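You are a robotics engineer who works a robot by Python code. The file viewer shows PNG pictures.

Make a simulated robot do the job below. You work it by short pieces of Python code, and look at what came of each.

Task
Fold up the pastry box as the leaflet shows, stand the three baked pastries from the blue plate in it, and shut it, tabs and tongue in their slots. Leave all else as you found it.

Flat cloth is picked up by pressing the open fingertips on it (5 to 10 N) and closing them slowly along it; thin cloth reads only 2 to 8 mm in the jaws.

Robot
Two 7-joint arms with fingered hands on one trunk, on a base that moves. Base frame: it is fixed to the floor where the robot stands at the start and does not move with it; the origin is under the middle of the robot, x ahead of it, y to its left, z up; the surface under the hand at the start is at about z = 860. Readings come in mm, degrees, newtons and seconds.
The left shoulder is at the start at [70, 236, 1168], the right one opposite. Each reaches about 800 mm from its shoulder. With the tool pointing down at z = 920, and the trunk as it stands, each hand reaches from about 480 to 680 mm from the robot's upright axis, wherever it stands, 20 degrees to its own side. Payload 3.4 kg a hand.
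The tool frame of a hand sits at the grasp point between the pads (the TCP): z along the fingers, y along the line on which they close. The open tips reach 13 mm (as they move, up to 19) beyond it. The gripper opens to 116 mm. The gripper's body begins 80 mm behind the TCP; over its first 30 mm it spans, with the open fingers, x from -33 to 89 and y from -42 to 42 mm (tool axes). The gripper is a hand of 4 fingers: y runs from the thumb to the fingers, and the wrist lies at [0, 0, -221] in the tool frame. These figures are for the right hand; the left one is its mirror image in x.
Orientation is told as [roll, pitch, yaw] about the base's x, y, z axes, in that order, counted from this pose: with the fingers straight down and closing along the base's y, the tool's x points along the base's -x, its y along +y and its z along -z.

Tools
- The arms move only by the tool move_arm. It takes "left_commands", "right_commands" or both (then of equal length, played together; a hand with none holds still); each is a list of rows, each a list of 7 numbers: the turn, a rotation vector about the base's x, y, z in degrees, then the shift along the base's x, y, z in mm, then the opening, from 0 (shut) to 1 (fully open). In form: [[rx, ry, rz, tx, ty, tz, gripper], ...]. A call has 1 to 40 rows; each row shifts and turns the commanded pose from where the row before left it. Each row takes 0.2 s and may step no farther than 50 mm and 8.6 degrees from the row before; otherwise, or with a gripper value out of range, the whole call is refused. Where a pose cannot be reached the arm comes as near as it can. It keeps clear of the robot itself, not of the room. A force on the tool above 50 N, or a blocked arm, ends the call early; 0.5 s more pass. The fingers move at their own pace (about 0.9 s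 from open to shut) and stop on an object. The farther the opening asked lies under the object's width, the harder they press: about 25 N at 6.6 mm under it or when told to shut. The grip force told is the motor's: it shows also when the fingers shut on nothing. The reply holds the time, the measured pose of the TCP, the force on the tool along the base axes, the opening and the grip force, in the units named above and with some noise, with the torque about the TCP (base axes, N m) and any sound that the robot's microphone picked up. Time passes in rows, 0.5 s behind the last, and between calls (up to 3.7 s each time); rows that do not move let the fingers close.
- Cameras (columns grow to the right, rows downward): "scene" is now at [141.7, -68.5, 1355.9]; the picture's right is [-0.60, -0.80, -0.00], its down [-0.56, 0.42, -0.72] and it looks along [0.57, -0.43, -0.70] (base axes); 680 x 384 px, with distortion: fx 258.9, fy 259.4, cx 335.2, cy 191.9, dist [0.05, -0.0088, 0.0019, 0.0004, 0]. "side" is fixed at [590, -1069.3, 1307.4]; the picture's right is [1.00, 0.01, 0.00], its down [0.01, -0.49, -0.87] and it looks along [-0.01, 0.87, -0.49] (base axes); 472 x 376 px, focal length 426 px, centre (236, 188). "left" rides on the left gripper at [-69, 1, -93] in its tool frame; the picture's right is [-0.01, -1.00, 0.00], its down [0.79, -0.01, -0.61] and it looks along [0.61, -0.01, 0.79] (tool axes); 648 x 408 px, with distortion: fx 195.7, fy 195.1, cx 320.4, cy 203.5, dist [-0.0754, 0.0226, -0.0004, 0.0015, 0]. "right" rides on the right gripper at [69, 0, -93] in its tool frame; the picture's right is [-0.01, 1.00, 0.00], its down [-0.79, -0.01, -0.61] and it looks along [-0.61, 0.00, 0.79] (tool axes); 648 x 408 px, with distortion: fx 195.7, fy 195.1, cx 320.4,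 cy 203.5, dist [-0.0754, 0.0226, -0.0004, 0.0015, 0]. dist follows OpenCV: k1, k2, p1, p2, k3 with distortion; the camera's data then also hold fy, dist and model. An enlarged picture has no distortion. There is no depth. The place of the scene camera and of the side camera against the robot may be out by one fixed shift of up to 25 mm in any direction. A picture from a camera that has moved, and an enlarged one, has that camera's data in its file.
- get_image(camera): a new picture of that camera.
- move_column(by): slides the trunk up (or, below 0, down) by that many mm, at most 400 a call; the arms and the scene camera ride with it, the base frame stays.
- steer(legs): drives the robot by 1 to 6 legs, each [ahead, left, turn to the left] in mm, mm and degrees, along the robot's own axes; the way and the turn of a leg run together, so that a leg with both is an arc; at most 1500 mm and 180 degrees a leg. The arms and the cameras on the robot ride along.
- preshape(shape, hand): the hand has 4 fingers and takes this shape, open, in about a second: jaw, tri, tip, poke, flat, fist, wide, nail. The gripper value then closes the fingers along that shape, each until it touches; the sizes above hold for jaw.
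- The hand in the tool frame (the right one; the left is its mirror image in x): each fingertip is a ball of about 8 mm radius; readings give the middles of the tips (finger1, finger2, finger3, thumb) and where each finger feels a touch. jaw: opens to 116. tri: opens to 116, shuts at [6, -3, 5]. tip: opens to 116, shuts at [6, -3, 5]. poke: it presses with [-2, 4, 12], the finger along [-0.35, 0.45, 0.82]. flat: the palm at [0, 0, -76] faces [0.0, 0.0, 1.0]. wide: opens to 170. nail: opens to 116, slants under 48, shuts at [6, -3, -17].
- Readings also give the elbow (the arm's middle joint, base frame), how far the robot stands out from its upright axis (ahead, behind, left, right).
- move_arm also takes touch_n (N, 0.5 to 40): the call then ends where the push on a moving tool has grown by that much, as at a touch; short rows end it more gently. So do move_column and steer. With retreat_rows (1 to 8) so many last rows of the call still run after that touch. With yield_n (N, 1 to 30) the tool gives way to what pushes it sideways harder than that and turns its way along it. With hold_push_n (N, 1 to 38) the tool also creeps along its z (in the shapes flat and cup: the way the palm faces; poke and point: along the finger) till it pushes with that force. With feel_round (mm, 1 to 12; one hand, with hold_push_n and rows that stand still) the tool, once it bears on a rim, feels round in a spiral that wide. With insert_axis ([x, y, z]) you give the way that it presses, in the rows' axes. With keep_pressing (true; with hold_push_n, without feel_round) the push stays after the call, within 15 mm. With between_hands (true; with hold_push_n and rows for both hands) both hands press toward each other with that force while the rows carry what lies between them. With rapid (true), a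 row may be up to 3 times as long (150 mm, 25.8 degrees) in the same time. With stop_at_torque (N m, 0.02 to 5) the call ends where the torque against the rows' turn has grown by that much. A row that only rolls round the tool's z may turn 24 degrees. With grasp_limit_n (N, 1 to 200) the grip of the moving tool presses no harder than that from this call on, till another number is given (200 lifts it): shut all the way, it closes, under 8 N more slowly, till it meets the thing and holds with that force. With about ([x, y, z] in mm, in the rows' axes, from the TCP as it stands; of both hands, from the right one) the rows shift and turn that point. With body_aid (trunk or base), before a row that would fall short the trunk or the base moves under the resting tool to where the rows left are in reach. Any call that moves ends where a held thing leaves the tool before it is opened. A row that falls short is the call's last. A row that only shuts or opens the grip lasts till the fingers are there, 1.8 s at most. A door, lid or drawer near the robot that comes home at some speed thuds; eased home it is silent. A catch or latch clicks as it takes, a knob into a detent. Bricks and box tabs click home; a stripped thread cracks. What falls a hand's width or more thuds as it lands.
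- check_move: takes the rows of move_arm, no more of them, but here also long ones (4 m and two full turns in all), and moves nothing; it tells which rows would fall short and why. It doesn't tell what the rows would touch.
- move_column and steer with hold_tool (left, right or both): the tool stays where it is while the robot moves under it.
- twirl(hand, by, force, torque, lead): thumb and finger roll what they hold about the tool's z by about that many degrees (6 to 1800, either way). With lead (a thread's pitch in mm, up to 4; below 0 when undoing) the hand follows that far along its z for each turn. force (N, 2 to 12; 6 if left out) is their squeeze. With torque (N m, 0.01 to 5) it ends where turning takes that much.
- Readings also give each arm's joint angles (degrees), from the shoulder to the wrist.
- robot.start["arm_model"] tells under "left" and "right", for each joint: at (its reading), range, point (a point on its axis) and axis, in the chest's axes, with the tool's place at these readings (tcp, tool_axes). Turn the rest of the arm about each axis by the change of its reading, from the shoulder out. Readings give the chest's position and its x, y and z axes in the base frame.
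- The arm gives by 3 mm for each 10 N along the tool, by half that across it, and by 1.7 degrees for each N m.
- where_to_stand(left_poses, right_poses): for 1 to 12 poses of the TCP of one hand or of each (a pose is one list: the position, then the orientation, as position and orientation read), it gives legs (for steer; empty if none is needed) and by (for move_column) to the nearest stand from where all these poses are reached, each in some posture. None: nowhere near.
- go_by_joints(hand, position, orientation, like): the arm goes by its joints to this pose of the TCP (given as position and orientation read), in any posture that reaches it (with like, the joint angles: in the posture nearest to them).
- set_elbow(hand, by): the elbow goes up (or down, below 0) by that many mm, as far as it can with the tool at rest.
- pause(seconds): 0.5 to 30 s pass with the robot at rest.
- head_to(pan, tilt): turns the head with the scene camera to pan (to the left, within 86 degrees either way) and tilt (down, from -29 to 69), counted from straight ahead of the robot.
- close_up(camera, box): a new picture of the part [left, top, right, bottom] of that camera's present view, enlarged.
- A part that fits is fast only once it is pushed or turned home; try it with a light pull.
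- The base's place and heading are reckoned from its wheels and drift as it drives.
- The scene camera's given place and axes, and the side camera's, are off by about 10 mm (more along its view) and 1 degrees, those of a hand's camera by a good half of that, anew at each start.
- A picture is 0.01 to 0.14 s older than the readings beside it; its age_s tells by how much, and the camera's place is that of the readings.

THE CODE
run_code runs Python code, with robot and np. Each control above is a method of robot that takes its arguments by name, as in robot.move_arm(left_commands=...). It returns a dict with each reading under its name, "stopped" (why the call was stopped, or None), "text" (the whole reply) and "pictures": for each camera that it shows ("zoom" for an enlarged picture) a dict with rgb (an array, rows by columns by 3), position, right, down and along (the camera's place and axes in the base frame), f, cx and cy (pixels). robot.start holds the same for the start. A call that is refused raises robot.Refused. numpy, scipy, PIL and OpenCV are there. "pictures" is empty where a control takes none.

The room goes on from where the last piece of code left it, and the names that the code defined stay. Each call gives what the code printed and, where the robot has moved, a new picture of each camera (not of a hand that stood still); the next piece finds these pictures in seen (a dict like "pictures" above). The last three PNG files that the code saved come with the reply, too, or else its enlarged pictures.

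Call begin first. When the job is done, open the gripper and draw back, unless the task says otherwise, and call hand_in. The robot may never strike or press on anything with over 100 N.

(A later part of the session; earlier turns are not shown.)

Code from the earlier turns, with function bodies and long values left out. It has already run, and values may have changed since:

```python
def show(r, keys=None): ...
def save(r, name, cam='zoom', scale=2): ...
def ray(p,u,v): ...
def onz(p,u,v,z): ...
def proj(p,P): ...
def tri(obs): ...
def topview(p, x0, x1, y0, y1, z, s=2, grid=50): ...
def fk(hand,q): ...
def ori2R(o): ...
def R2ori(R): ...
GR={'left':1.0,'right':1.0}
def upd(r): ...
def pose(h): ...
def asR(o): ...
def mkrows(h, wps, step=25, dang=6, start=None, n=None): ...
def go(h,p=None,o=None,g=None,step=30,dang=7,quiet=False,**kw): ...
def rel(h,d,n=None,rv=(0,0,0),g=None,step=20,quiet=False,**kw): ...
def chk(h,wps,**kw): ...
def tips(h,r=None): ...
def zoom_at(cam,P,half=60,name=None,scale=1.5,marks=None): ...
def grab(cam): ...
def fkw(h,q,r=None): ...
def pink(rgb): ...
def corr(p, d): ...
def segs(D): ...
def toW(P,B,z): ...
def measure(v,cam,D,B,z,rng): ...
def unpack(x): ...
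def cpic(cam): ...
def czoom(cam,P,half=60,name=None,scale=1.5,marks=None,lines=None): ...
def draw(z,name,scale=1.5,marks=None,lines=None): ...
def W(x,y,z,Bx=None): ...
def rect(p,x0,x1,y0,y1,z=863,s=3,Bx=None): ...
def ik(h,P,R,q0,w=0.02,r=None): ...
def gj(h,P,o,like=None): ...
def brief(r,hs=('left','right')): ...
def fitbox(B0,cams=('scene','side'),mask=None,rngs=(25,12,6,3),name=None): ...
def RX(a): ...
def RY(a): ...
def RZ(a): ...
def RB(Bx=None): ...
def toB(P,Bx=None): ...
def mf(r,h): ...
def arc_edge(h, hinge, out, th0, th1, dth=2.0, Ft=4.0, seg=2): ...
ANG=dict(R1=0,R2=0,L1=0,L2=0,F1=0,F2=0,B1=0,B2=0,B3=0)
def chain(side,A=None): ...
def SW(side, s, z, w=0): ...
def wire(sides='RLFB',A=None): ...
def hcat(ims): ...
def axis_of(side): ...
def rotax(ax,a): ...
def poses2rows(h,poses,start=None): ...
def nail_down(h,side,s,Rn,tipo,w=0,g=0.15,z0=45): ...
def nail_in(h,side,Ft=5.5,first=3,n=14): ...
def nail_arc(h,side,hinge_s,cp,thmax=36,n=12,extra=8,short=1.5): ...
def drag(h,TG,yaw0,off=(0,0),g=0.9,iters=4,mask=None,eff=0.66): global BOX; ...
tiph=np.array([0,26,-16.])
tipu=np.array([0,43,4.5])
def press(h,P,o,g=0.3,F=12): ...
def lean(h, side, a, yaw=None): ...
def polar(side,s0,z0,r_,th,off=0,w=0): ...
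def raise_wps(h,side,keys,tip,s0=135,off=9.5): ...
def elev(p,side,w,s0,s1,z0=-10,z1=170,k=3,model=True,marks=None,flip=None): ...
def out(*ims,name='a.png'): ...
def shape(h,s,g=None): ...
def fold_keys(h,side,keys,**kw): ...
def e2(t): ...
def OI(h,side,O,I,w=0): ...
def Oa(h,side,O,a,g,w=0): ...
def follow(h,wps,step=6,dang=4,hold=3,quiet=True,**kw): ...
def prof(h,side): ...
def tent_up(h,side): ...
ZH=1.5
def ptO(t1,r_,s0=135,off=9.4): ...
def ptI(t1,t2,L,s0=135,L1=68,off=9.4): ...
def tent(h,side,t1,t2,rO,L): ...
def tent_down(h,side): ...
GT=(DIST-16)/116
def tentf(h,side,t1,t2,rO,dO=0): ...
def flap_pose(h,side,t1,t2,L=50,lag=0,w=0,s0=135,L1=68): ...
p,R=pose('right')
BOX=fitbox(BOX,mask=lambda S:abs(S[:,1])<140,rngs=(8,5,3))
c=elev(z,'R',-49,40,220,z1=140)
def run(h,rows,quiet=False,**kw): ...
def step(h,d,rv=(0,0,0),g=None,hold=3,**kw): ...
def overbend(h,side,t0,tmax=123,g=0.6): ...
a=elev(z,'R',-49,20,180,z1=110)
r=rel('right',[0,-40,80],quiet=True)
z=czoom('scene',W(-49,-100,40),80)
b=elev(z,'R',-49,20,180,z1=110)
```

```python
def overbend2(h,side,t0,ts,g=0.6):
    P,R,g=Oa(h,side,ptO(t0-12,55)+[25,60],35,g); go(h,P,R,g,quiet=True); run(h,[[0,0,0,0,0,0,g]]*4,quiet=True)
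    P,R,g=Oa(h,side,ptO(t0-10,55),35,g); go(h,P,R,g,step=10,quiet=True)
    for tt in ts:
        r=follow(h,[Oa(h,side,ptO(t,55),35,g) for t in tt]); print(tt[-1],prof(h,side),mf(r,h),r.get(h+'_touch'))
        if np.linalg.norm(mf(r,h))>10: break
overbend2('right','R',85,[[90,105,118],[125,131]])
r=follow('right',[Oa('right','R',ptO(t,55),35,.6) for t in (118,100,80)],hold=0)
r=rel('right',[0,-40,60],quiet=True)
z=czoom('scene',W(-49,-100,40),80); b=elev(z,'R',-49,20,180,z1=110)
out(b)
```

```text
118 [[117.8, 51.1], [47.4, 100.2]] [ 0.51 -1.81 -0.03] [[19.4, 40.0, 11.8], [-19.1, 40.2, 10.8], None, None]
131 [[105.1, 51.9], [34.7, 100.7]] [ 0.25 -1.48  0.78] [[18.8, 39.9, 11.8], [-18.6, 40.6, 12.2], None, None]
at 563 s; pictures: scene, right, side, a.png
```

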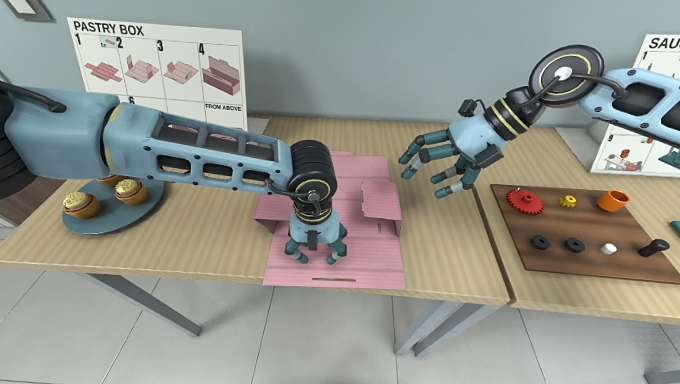

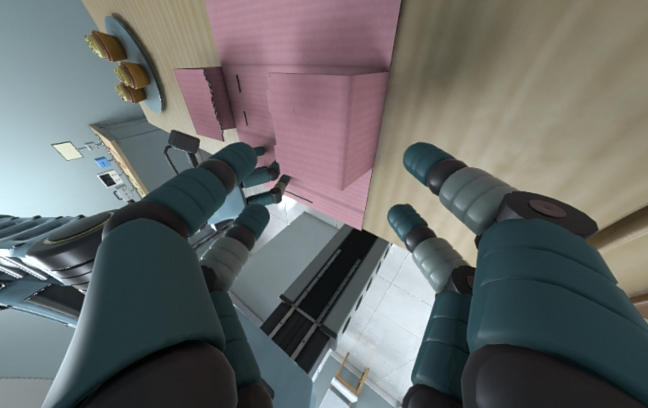

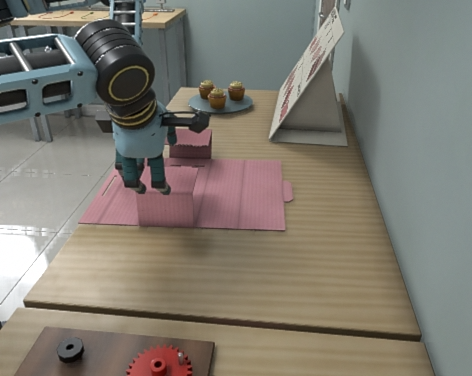

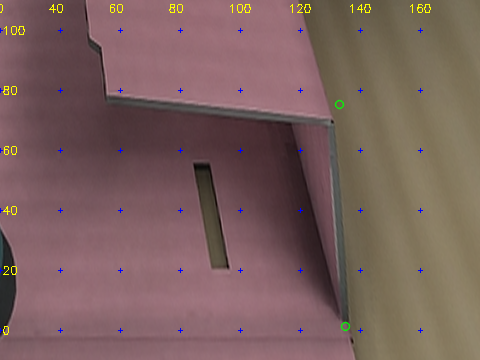

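```python
def straddle(h,side,TK):
    (P,R,g),L=tentf(h,side,*TK[0]); ax,o=axis_of(side)
    go(h,P-R[:,2]*60+o*5+[0,0,15],R,GT,quiet=True); r=run(h,[[0,0,0,0,0,0,GT]]*8,quiet=True); print(r[h+'_grip_width'])
    go(h,P-R[:,2]*10+o*3,R,GT,step=10,quiet=True)
    for k in TK:
        wp,L=tentf(h,side,*k); r=follow(h,[wp],step=4,dang=3)
        print(k,prof(h,side),'want',ptO(k[0],k[2]).round(1),ptI(k[0],k[1],L).round(1),mf(r,h),r[h+'_grip_width'],r[h+'_gripper_force'])
        if 'heard' in r['text'] or np.linalg.norm(mf(r,h))>10: break
    ANG[side+'1'],ANG[side+'2']=k[:2]
straddle('right','R',[(94,80,56),(93,95,55),(91,110,53),(89,124,51),(87,136,48),(86,144,44),(86,149,41),(88,151,40)])
z=czoom('scene',W(-49,-110,30),60); a=elev(z,'R',-49,60,170,z1=100,k=5)
z2=czoom('right',W(25,-97,5),70); 
out(a,draw(z2,None,1.2))
```

```text
27.2
(94, 80, 56) [[140.9, 56.4], [104.2, 80.1]] want [140.5  58. ] [103.3  81.6] [0.05 0.03 0.05] 27.2 0.0
(93, 95, 55) [[140.7, 57.5], [101.7, 76.0]] want [141.5  56.9] [101.2  74.7] [-0.1   0.49  1.13] 28.9 0.0
(91, 110, 53) [[141.9, 54.9], [100.1, 68.2]] want [143.5  54.7] [101.3  67.1] [0.04 0.83 2.27] 28.4 0.0
(89, 124, 51) [[144.3, 52.3], [101.1, 59.5]] want [145.3  52.3] [101.7  58.3] [1.18 1.25 3.62] 28.8 0.0
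(87, 136, 48) [[147.7, 47.0], [103.9, 48.4]] want [146.9  48.9] [102.9  49. ] [-0.28  1.31  2.17] 28.9 0.0
(86, 144, 44) [[146.0, 44.4], [102.5, 40.8]] want [147.4  44.7] [103.6  40.9] [0.19 1.39 2.65] 26.5 0.0
R p [467.3, -448.6, 902.7] o [10.0, -0.1, 177.1] F [-0.9, 1.9, 2.5] w 29.4 gf 0.0 q [96, 26, -108, 90, -89, 84, -24]
   left_mean force: [0.16, -1.8, 14.09]
   left_still pressing with: 14
   left_touch: [-, [20.0, 27.9, 13.4], [20.2, -27.9, 14.3], [-18.3, -27.8, 13.8]]
   right_mean force: [0.02, 1.69, 3.34]
   right_touch: [-, -, [-19.7, -17.5, 9.1], [19.0, -16.6, 9.1]]
   heard: click, click
(86, 149, 41) [[147.6, 41.4], [104.7, 34.8]] want [147.2  41.7] [103.8  34.5] [0.02 1.69 3.34] 29.4 0.0
at 580 s; pictures: scene, right, side, a.png
```

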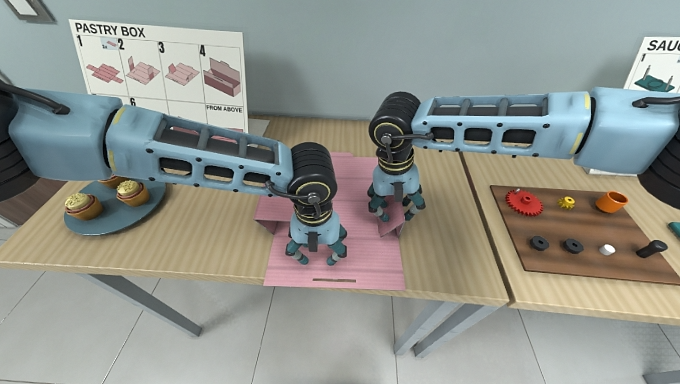

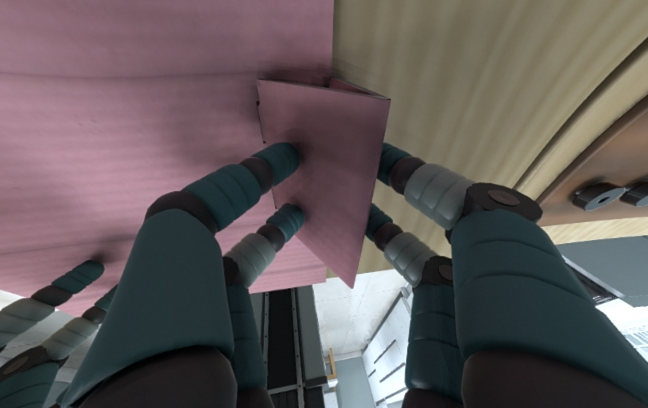

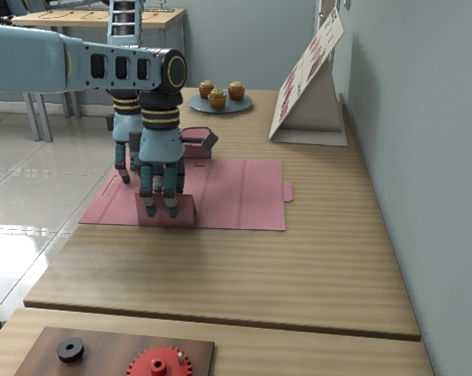

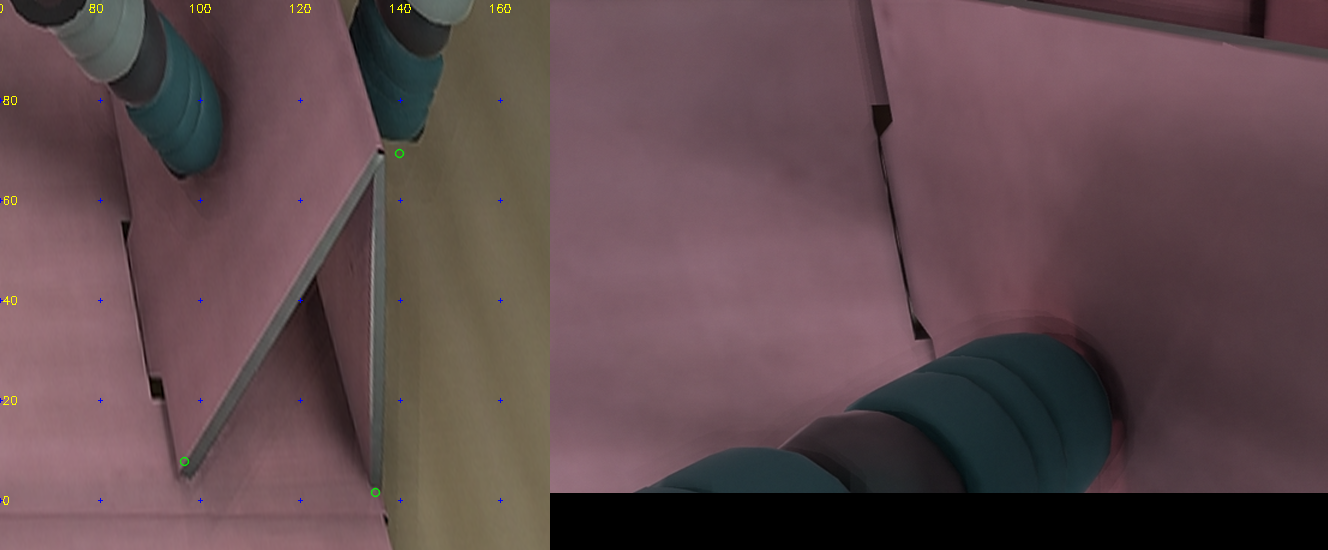

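```python
for k in [(89,151,40),(91,151.5,39)]:
    wp,L=tentf('right','R',*k); r=follow('right',[wp],step=3,dang=3); print(k,prof('right','R'),mf(r,'right'),r.get('right_touch'))
r=run('right',[[0,0,0,0,0,0,.45]]*5,quiet=True)
r=rel('right',[0,0,100],step=15,quiet=True)
z=czoom('scene',W(-49,-110,30),60); a=elev(z,'R',-49,60,170,z1=100,k=4)
ANG['R1'],ANG['R2']=90,151
r=rel('left',[0,0,40],quiet=True)
r=go('left',W(-90,100,150),quiet=True)
r=go('left',SW('L',215,150),lean('left','L',25),0.6,quiet=True)
r=go('right',W(-95,-35,130),[0,0,180+BOX[2]],0.3,quiet=True)
r=press('right',W(-90,-35,0),[0,0,180+BOX[2]],g=0.3,F=14)
BOX=fitbox(BOX,mask=lambda S:abs(S[:,1])<140,rngs=(8,5,3))
overbend2('left','L',63,[[70,80,90],[98,105],[112,118],[124,129]])
z=czoom('scene',W(-49,100,40),80); b=elev(z,'L',-49,20,180,z1=110)
r=follow('left',[Oa('left','L',ptO(t,55),35,.6) for t in (118,100,80)],hold=0)
r=rel('left',[0,40,60],quiet=True)
z=czoom('scene',W(-49,100,40),80); c=elev(z,'L',-49,20,180,z1=110)
out(a,b,c)
```

```text
(89, 151, 40) [[144.3, 41.7], [102.3, 30.9]] [0.71 2.75 4.48] [None, None, [-19.3, -18.0, 9.2], [19.1, -18.1, 10.4]]
(91, 151.5, 39) [[143.7, 40.9], [102.2, 28.5]] [0.24 3.55 6.5 ] [None, None, [-19.1, -18.2, 8.7], [19.6, -18.5, 9.4]]
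R p [382.7, -355.2, 877.5] o [-0.1, -0.1, 177.1] F [0.0, -1.6, 15.4] w 33.1 gf 0.0 q [92, 24, -105, 106, -92, 76, -5]
   left_mean force: [-0.02, -0.01, -0.09]
   right_mean force: [-0.69, -1.05, 12.56]
   right_still pressing with: 14
   right_touch: [[19.3, 28.2, 13.6], [-18.5, 26.5, 13.3], [-18.3, -26.7, 14.4], [19.3, -28.6, 13.9]]
box [ 473.  -323.1   -2.5] n 99 med 0.26
90 [[144.5, 56.3], [74.8, 105.3]] [-0.26  1.05 -0.71] [[-19.1, 37.3, 8.6], [19.0, 36.8, 8.6], None, None]
105 [[129.4, 56.9], [59.6, 105.9]] [-0.19  1.22 -0.12] [[-19.0, 38.3, 10.2], [19.2, 37.6, 9.5], None, None]
118 [[118.2, 54.7], [48.4, 103.7]] [ 0.63  2.07 -0.09] [[-18.4, 39.1, 10.5], [18.9, 38.8, 10.2], None, None]
129 [[109.3, 50.1], [39.4, 98.8]] [-0.59  2.77  2.03] [[-19.4, 41.1, 10.9], [19.0, 41.1, 10.7], None, None]
at 615 s; pictures: scene, right, left, side, a.png
```

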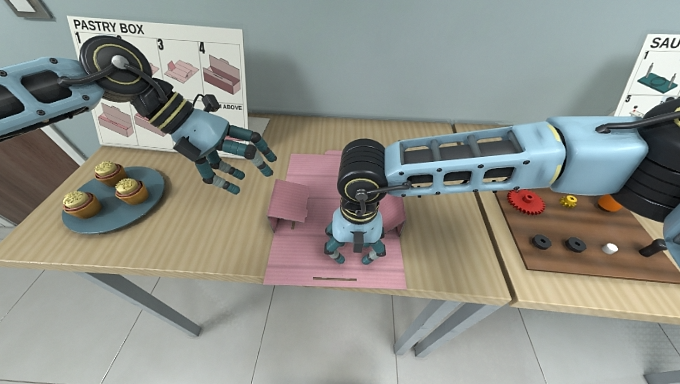

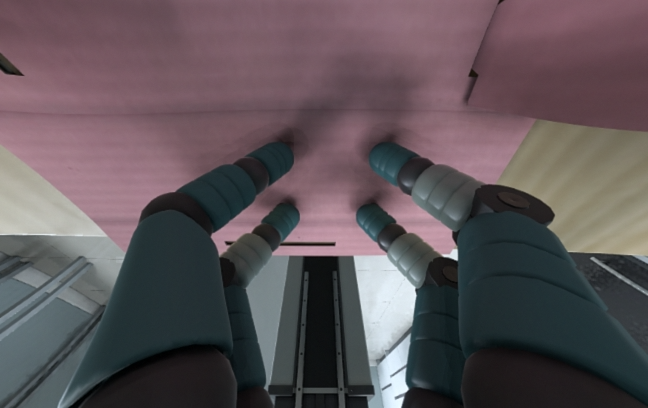

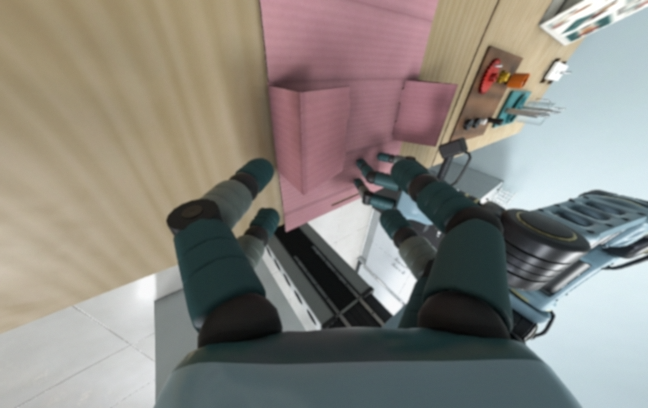

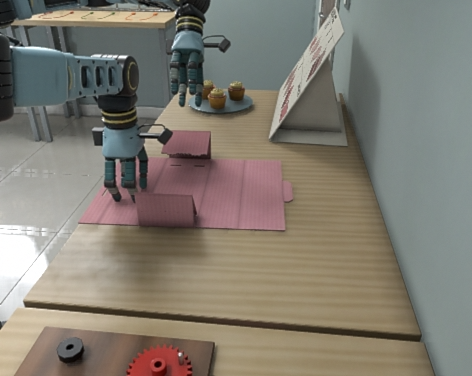

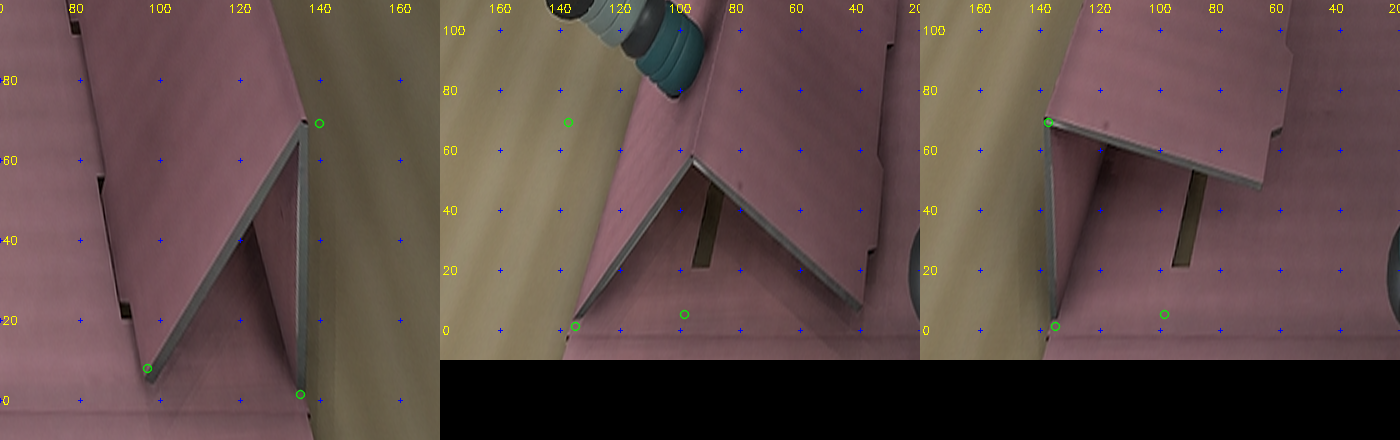

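```python
straddle('left','L',[(88,108,54),(88,118,52),(87,128,50),(86,137,47),(85,144,44),(86,149,41),(88,151,40)])
for k in [(89,151,40),(91,151.5,39)]:
    wp,L=tentf('left','L',*k); r=follow('left',[wp],step=3,dang=3); print(k,prof('left','L'),mf(r,'left'),r.get('left_touch'))
    if np.linalg.norm(mf(r,'left'))>7: break
r=run('left',[[0,0,0,0,0,0,.45]]*5,quiet=True)
r=rel('left',[0,0,100],step=15,quiet=True)
ANG['L1'],ANG['L2']=90,151
r=go('left',SW('L',230,170),lean('left','L',10),quiet=True)
r=rel('right',[0,0,40],quiet=True)
r=go('right',W(-110,-230,170),quiet=True)
r=upd(robot.pause(seconds=3)); print(r.get('heard'))
BOX=fitbox(BOX,mask=lambda S:abs(S[:,1])<140,rngs=(8,5,3))
z=czoom('scene',W(0,0,30),95,'a.png',1.6)
```

```text
27.4
(88, 108, 54) [[145.6, 54.6], [104.1, 68.6]] want [146.3  55.1] [104.8  69.9] [ 0.24 -0.12 -0.08] 27.4 0.1
(88, 118, 52) [[147.0, 53.5], [104.2, 63.1]] want [146.2  53.1] [103.4  63.4] [ 0.19  0.19 -0.05] 27.5 0.1
(87, 128, 50) [[146.4, 51.6], [102.8, 56.4]] want [147.   50.9] [103.3  56.2] [-0.39 -0.15  0.36] 27.4 0.1
(86, 137, 47) [[148.2, 46.4], [103.9, 46.8]] want [147.7  47.7] [103.7  48.5] [ 0.22 -0.47  0.85] 29.1 0.0
(85, 144, 44) [[147.3, 45.2], [103.1, 41.8]] want [148.2  44.5] [104.3  41.4] [-0.08 -0.67  0.6 ] 29.4 0.1
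(86, 149, 41) [[147.9, 42.2], [104.8, 34.5]] want [147.2  41.7] [103.8  34.5] [ 0.08 -0.77  0.87] 27.0 0.1
(88, 151, 40) [[144.4, 41.1], [101.2, 30.1]] want [145.8  41.1] [103.1  30.6] [-0.05 -0.05  0.46] 29.9 0.1
L p [478.5, -200.5, 900.3] o [14.7, 0.2, -2.7] F [0.3, -1.1, 1.2] w 26.8 gf 0.0 q [102, 20, -116, 87, -84, 82, -30]
   left_mean force: [-0.47, -0.87, 0.95]
   left_touch: [-, -, [18.8, -17.0, 10.3], [-19.1, -17.1, 10.3]]
   right_mean force: [-0.35, 0.88, 13.18]
   right_still pressing with: 14
   right_touch: [[19.2, 28.5, 14.4], [-17.6, 28.3, 14.2], [-18.3, -28.0, 14.1], [18.8, -27.3, 14.4]]
   heard: click, click
(89, 151, 40) [[145.0, 41.6], [102.4, 29.5]] [-0.47 -0.87  0.95] [None, None, [18.8, -17.0, 10.3], [-19.1, -17.1, 10.3]]
(91, 151.5, 39) [[145.2, 41.0], [102.9, 28.1]] [ 0.15 -0.8   2.16] [None, None, [19.2, -17.5, 10.2], [-18.3, -17.1, 8.8]]
None
box [ 473.2 -323.    -2.6] n 125 med 0.27
at 643 s; pictures: scene, right, left, side, a.png
```

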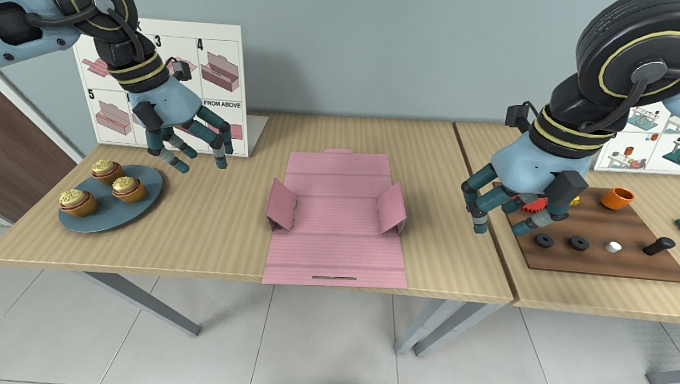

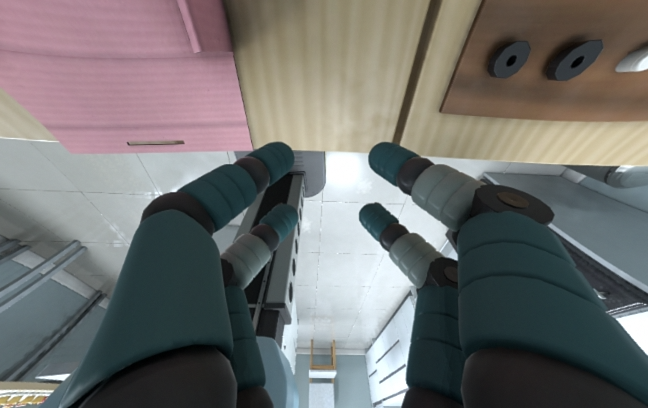

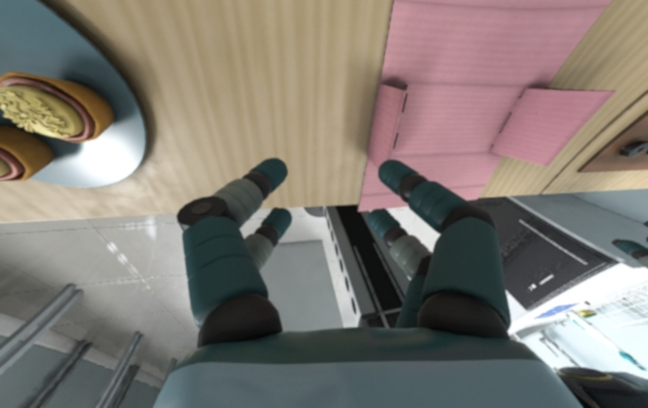

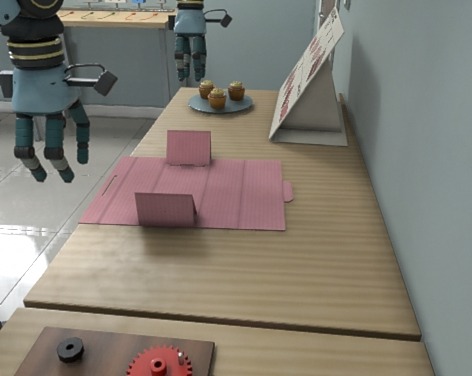

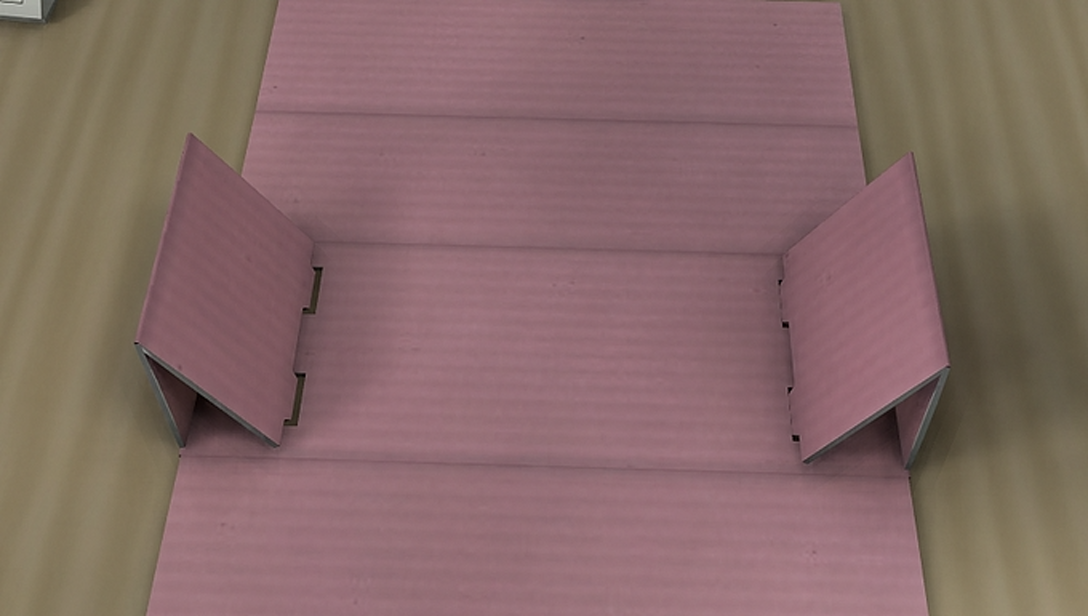

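```python
MK=lambda S:abs(S[:,1])<140
r=go('left',W(0,0,150),[0,0,BOX[2]],0.6,quiet=True)
r=go('left',W(0,0,60),quiet=True)
r=drag('left',np.array([454,-323,-3.]),0,g=0.6,iters=2,mask=MK)
r=rel('left',[0,0,60],quiet=True)
r=go('left',W(-100,0,140),[0,0,45],quiet=True)
shape('left','nail',.34)
Rh=RB()@RY(-33)@ori2R([0,0,90])
Pa=W(-174,0,70)-Rh@tiph; Pb=W(-174,0,-12)-Rh@tiph
t=chk('left',[(Pa,Rh),(Pb,Rh)])
if 'every row' in t:
    r=go('left',Pa,Rh,quiet=True); r=go('left',W(-174,0,5)-Rh@tiph,Rh,quiet=True); r=go('left',Pb,Rh,step=5,touch_n=3,quiet=True)
    r=go('left',W(-146,0,-12)-Rh@tiph,Rh,step=4,touch_n=2)
    print(toB(tips('left')).round(1))
# right hand: planned poses along the back panel's swing
Ur=lean('right','R',45)
def back_pose(th,rr,k=1.0,yb=-120,off=12):
    ax,o=axis_of('B'); R=rotax(ax,th*k)@Ur
    return polar('B',52,ZH,rr,th,off,yb)-R@tipu,R,0.6
t=chk('right',[(W(85,-175,110)-Ur@tipu,Ur),(W(85,-160,13)-Ur@tipu,Ur),(W(85,-120,13)-Ur@tipu,Ur)]+[back_pose(th,rr) for th,rr in[(30,60),(50,80),(70,95),(92,100)]])
z=czoom('side',W(0,0,20),130,'a.png',1.4)
```

```text
box [ 473.1 -322.9   -2.6] n 110 med 0.23
box [ 463.9 -323.6   -3. ] n 111 med 0.28
every row is in reach
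STOP: stopped in row 7 (left hand): the force on the tool changed by as much as was asked; the commanded pose now li
L p [346.7, -316.6, 848.0] o [-33.2, 0.1, 86.7] F [-1.8, -0.1, 0.4] w 39.6 gf 0.1 q [112, -1, -131, 127, -128, 65, 138]
   left_touch: [-, [19.5, 21.2, -11.1], -, -]
[[-147.7   19.2  -13.3]
 [-148.1  -18.   -13.1]
 [-104.5  -18.6   15.7]
 [-104.5   20.2   15.7]]
every row is in reach
at 673 s; pictures: scene, left, side, a.png
```

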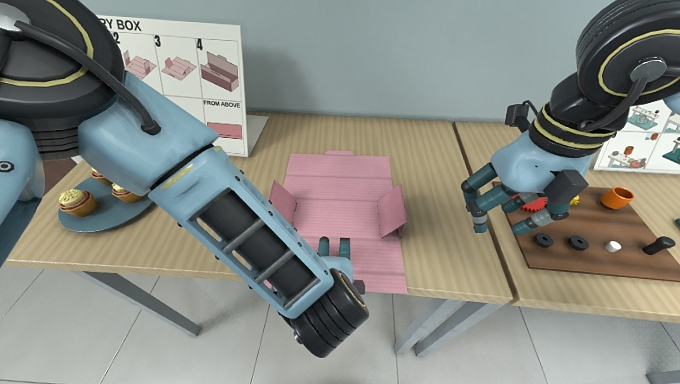

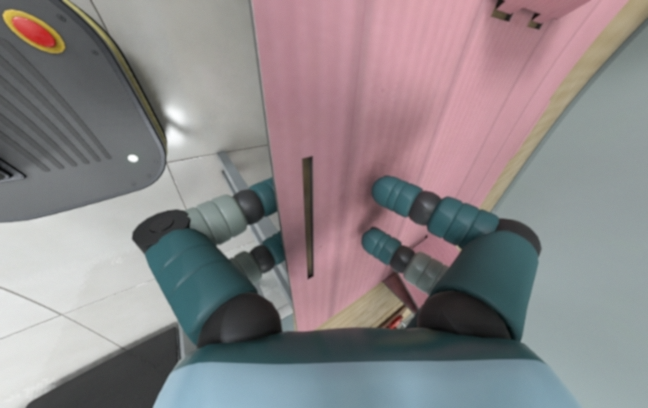

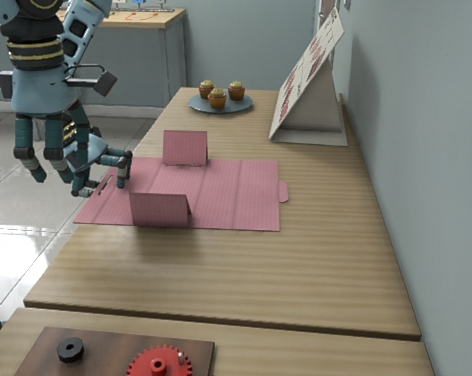

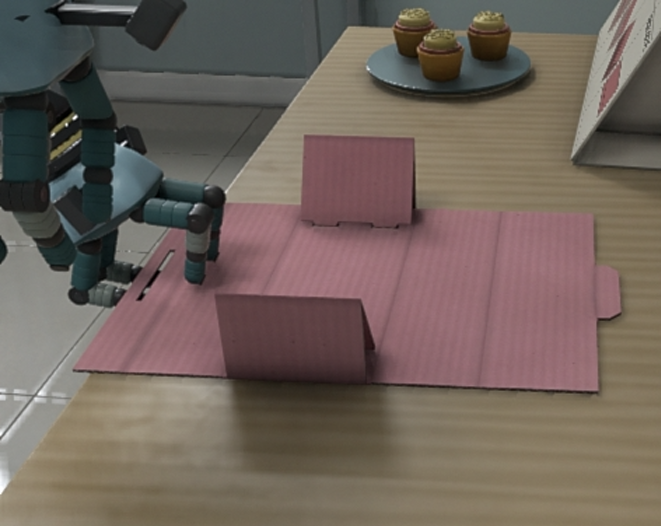

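```python
r=rel('left',[0,0,13],n=4,quiet=True)
fw=RB()@np.array([1,0,0.])
for z0,z1 in[(0,40),(40,80),(80,118)]:
    dx=np.sqrt(376**2-z0**2)-np.sqrt(376**2-z1**2)
    r=rel('left',fw*dx+[0,0,z1-z0],n=7,quiet=True)
brief(r,['left'])
r=go('right',W(60,-230,150)-Ur@tipu,Ur,0.6,quiet=True)
r=go('right',W(118,-200,60)-Ur@tipu,Ur,0.6,quiet=True)
r=go('right',W(118,-165,13)-Ur@tipu,Ur,0.6,step=10)
print(toB(tips('right')).round(1))
z=czoom('side',W(60,-135,40),90); z2=cpic('right')
out(elev(z,'B',-135,-60,240,z1=140,k=2.5,model=False),draw(z2,None,1.0))
```

```text
L p [365.9, -318.0, 976.7] o [-33.2, 0.1, 86.8] F [-0.1, 0.4, 0.0] w 39.9 gf 0.0 q [129, 12, -117, 131, -104, 66, 118]
R p [573.7, -465.8, 906.7] o [-45.0, -0.3, 177.2] F [-0.4, 0.2, 0.7] w 70.0 gf 0.0 q [77, 38, -88, 60, -51, 65, -79]
[[ 136.4 -163.5   13.2]
 [  98.1 -163.    12.8]
 [  98.4 -102.6   72.6]
 [ 135.3 -102.1   74.3]]
at 685 s; pictures: scene, right, left, side, a.png
```

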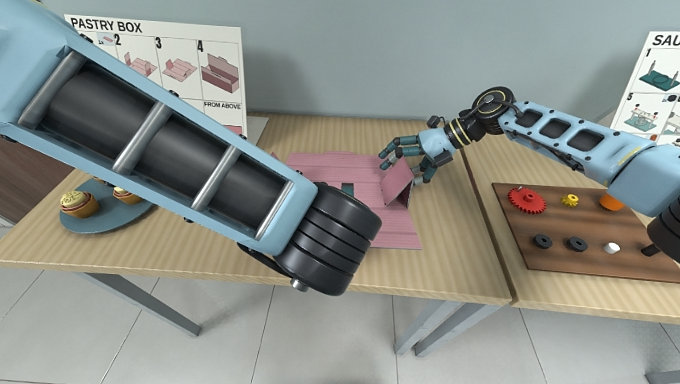

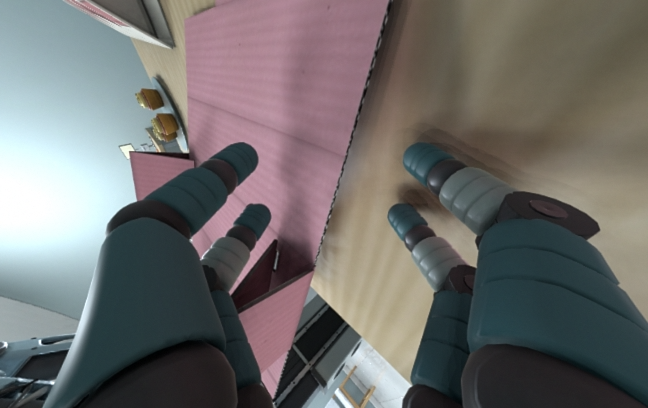

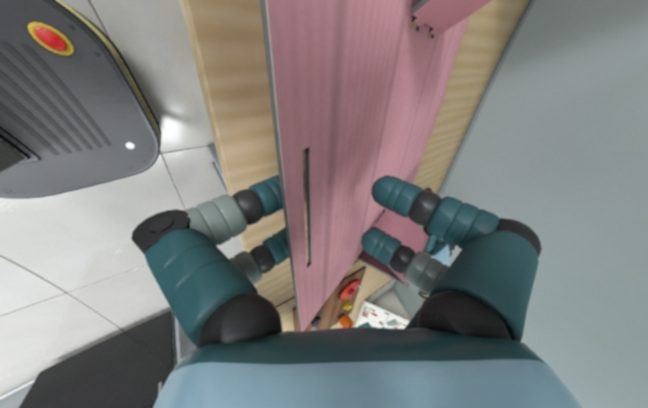

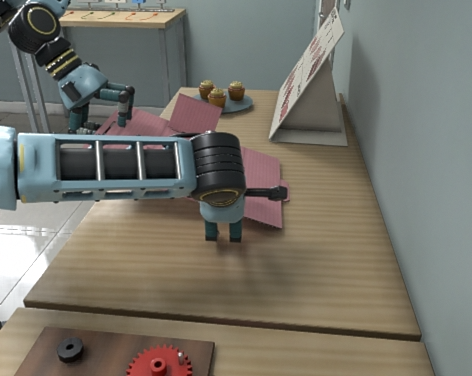

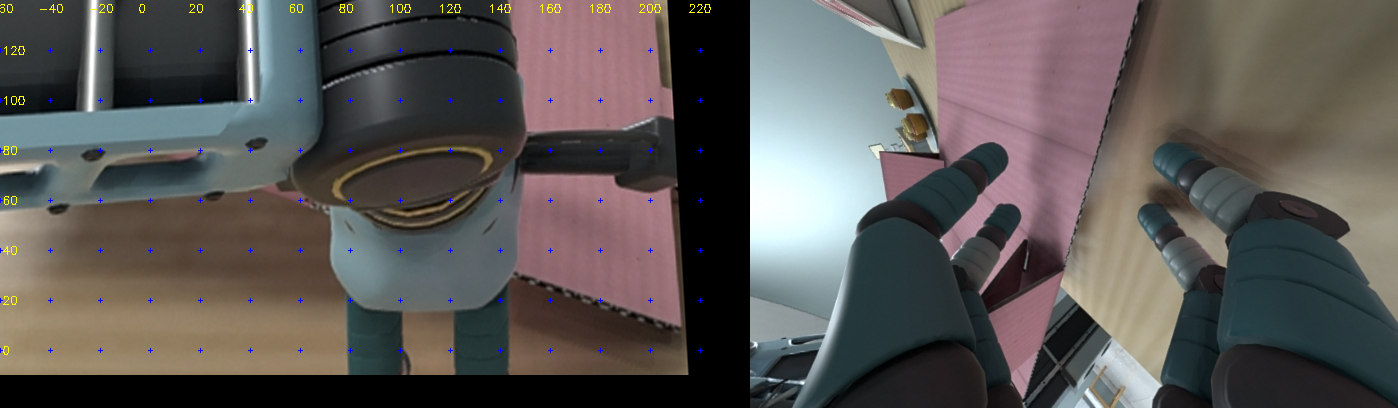

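```python
r=go('right',W(120,-118,11.5)-Ur@tipu,Ur,0.6,step=6,quiet=True)
for z0,z1 in[(118,80),(80,40),(40,12)]:
    dx=np.sqrt(376**2-z0**2)-np.sqrt(376**2-z1**2)
    r=rel('left',fw*dx+[0,0,z1-z0],n=7,quiet=True)
r=go('left',W(-150,0,-2)-Rh@tiph,Rh,step=4,quiet=True)
r=go('left',W(-152,0,-15)-Rh@tiph,Rh,step=3,quiet=True)
r=go('left',W(-182,0,-15)-Rh@tiph,Rh,step=6,quiet=True)
r=go('left',W(-182,0,70)-Rh@tiph,Rh,quiet=True)
r=go('left',W(-110,60,150),[0,0,90+BOX[2]],quiet=True)
shape('left','jaw',0.35)
r=go('left',W(-60,170,190),[0,0,90+BOX[2]],quiet=True)
z=czoom('scene',W(20,0,20),120,'a.png',1.5,lines=wire('F'))
```

```text
at 706 s; pictures: scene, right, left, side, a.png
```

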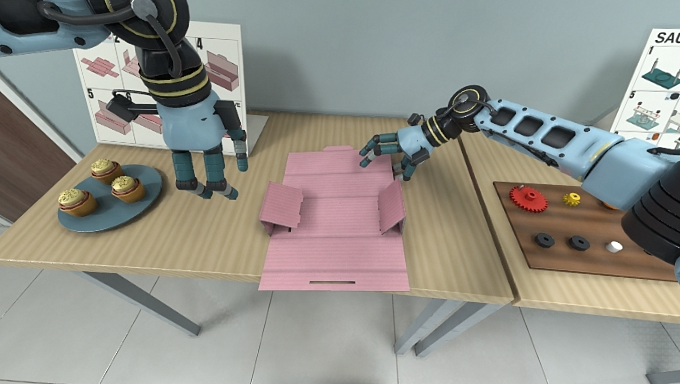

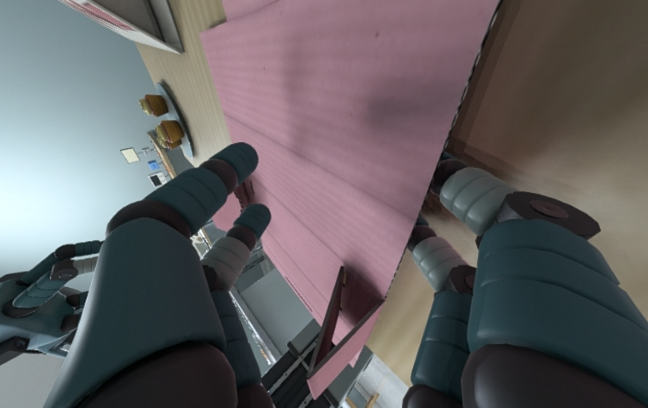

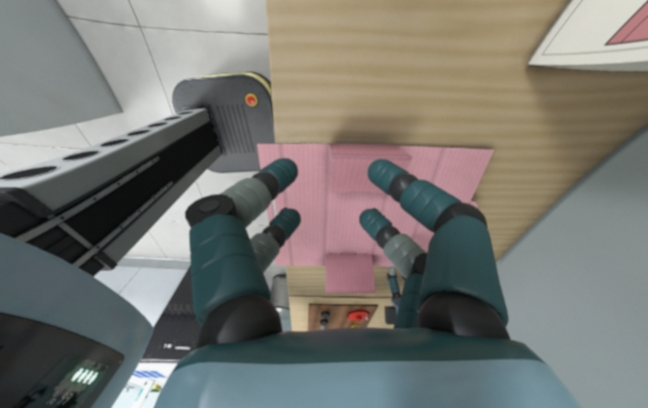

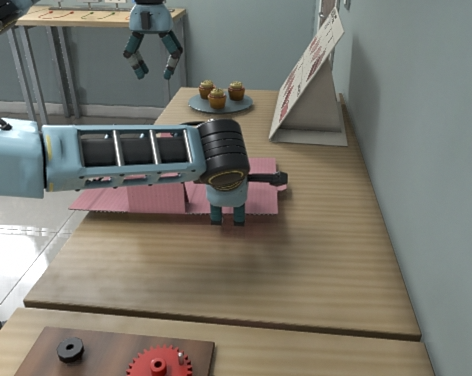

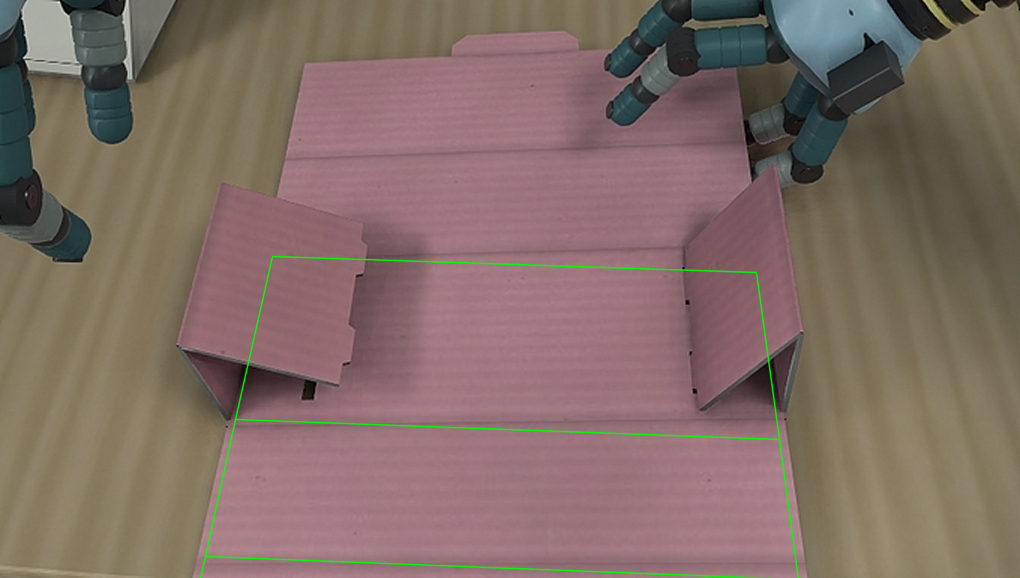

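```python
r=go('left',W(-14,15,150),[0,0,90+BOX[2]],quiet=True)
r=go('left',W(-14,15,48),quiet=True)
r=go('left',W(-14,15,19),step=3,quiet=True)
r=run('left',[[0,0,0,0,0,0,.35]]*10,hold_push_n=20,keep_pressing=True)
BOX=fitbox(BOX+[0,3,0],mask=lambda S:(abs(S[:,1])<140)&(S[:,0]<-55),rngs=(15,8,5,3))
ANG['B1']=30
z=czoom('scene',W(0,0,20),120); a=draw(z,None,1.3,lines=wire('FB'))
z=czoom('scene',W(-49,100,40),80); c=elev(z,'L',-49,20,180,z1=110)
out(a,c)
```

```text
L p [452.3, -308.6, 876.3] o [-0.2, 0.0, 86.8] F [1.1, 2.5, 20.9] w 39.8 gf 0.0 q [102, 12, -118, 86, -76, 66, 65]
   left_mean force: [0.83, 2.28, 15.45]
   left_still pressing with: 20
   left_touch: [[-19.3, 29.5, 13.6], [18.5, 30.1, 14.0], [18.6, -30.3, 13.6], [-17.8, -31.3, 13.9]]
   right_mean force: [-0.07, -1.79, -4.99]
   right_touch: [-, [-20.3, 40.0, -8.3], -, -]
box [ 460.7 -317.2   -2.4] n 42 med 0.53
at 715 s; pictures: scene, left, side, a.png
```

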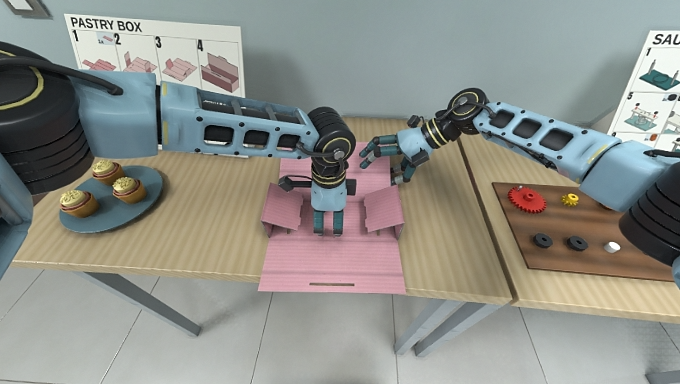

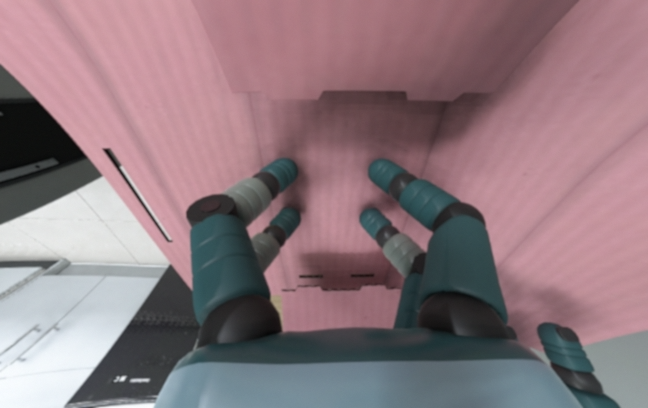

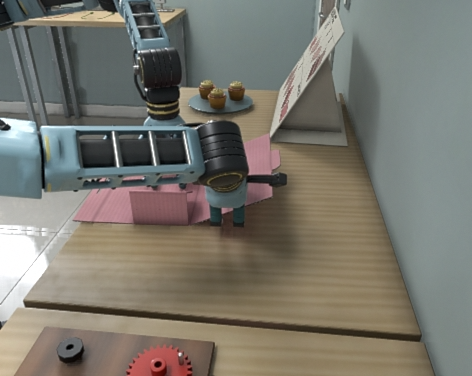

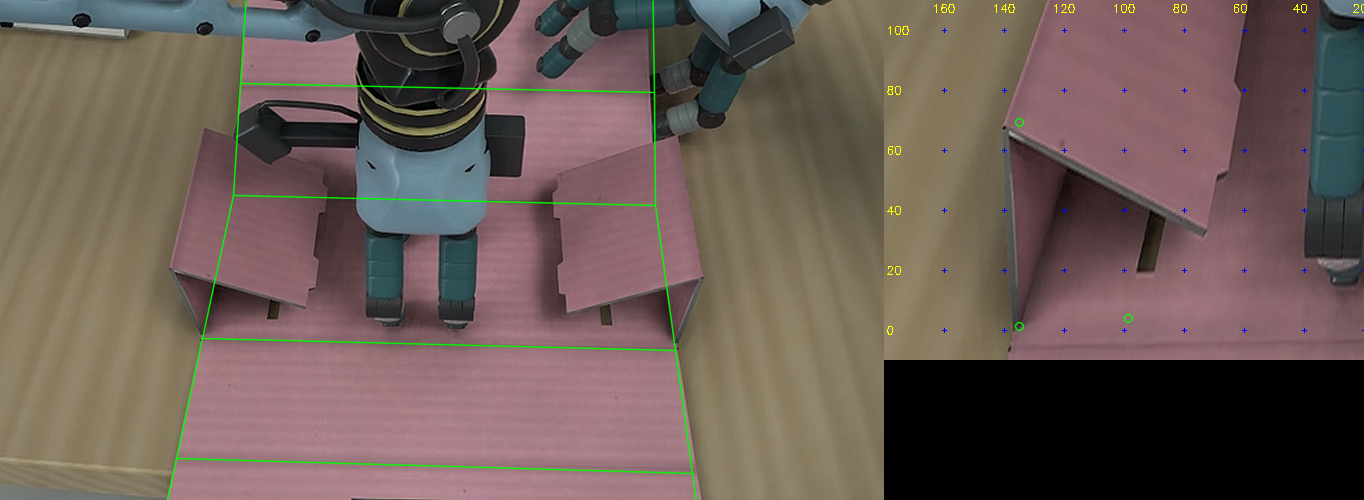

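```python
Ur=lean('right','R',45)
print(toB(tips('right')).round(1))
for ks in([(30,70,.5),(36,74,.8)],[(44,80,1),(53,86,1)]):
    r=follow('right',[back_pose(*k,yb=-118) for k in ks],step=5,dang=3); print(ks[-1],mf(r,'right'),r.get('right_touch'))
z=czoom('side',W(60,-135,60),100); ANG['B1']=53; a=elev(z,'B',-135,-60,240,z1=170,k=2.2)
r=follow('right',[back_pose(*k,yb=-118) for k in [(40,86,1),(28,90,1),(17,95,1)]],step=6,dang=4); print(mf(r,'right'),r.get('right_touch'))
r=rel('right',RB()@np.array([0,-50,6.]),step=8,quiet=True)
r=go('right',W(0,-250,190),lean('right','R',30),quiet=True)
z=czoom('side',W(60,-135,60),100); ANG['B1']=20; b=elev(z,'B',-135,-60,240,z1=170,k=2.2)
out(a,b)
```

```text
[[ 142.  -125.3   11.1]
 [ 104.6 -124.8   11.1]
 [ 104.7  -63.8   70.3]
 [ 141.6  -64.1   72.5]]
(36, 74, 0.8) [ 1.17 -7.74 -4.64] [None, [-20.2, 39.8, -11.0], None, None]
(53, 86, 1) [ 1.74 -6.76 -4.11] [None, [-18.6, 40.4, -12.9], None, None]
[ 0.33 -0.18 -0.21] None
at 729 s; pictures: scene, right, side, a.png
```

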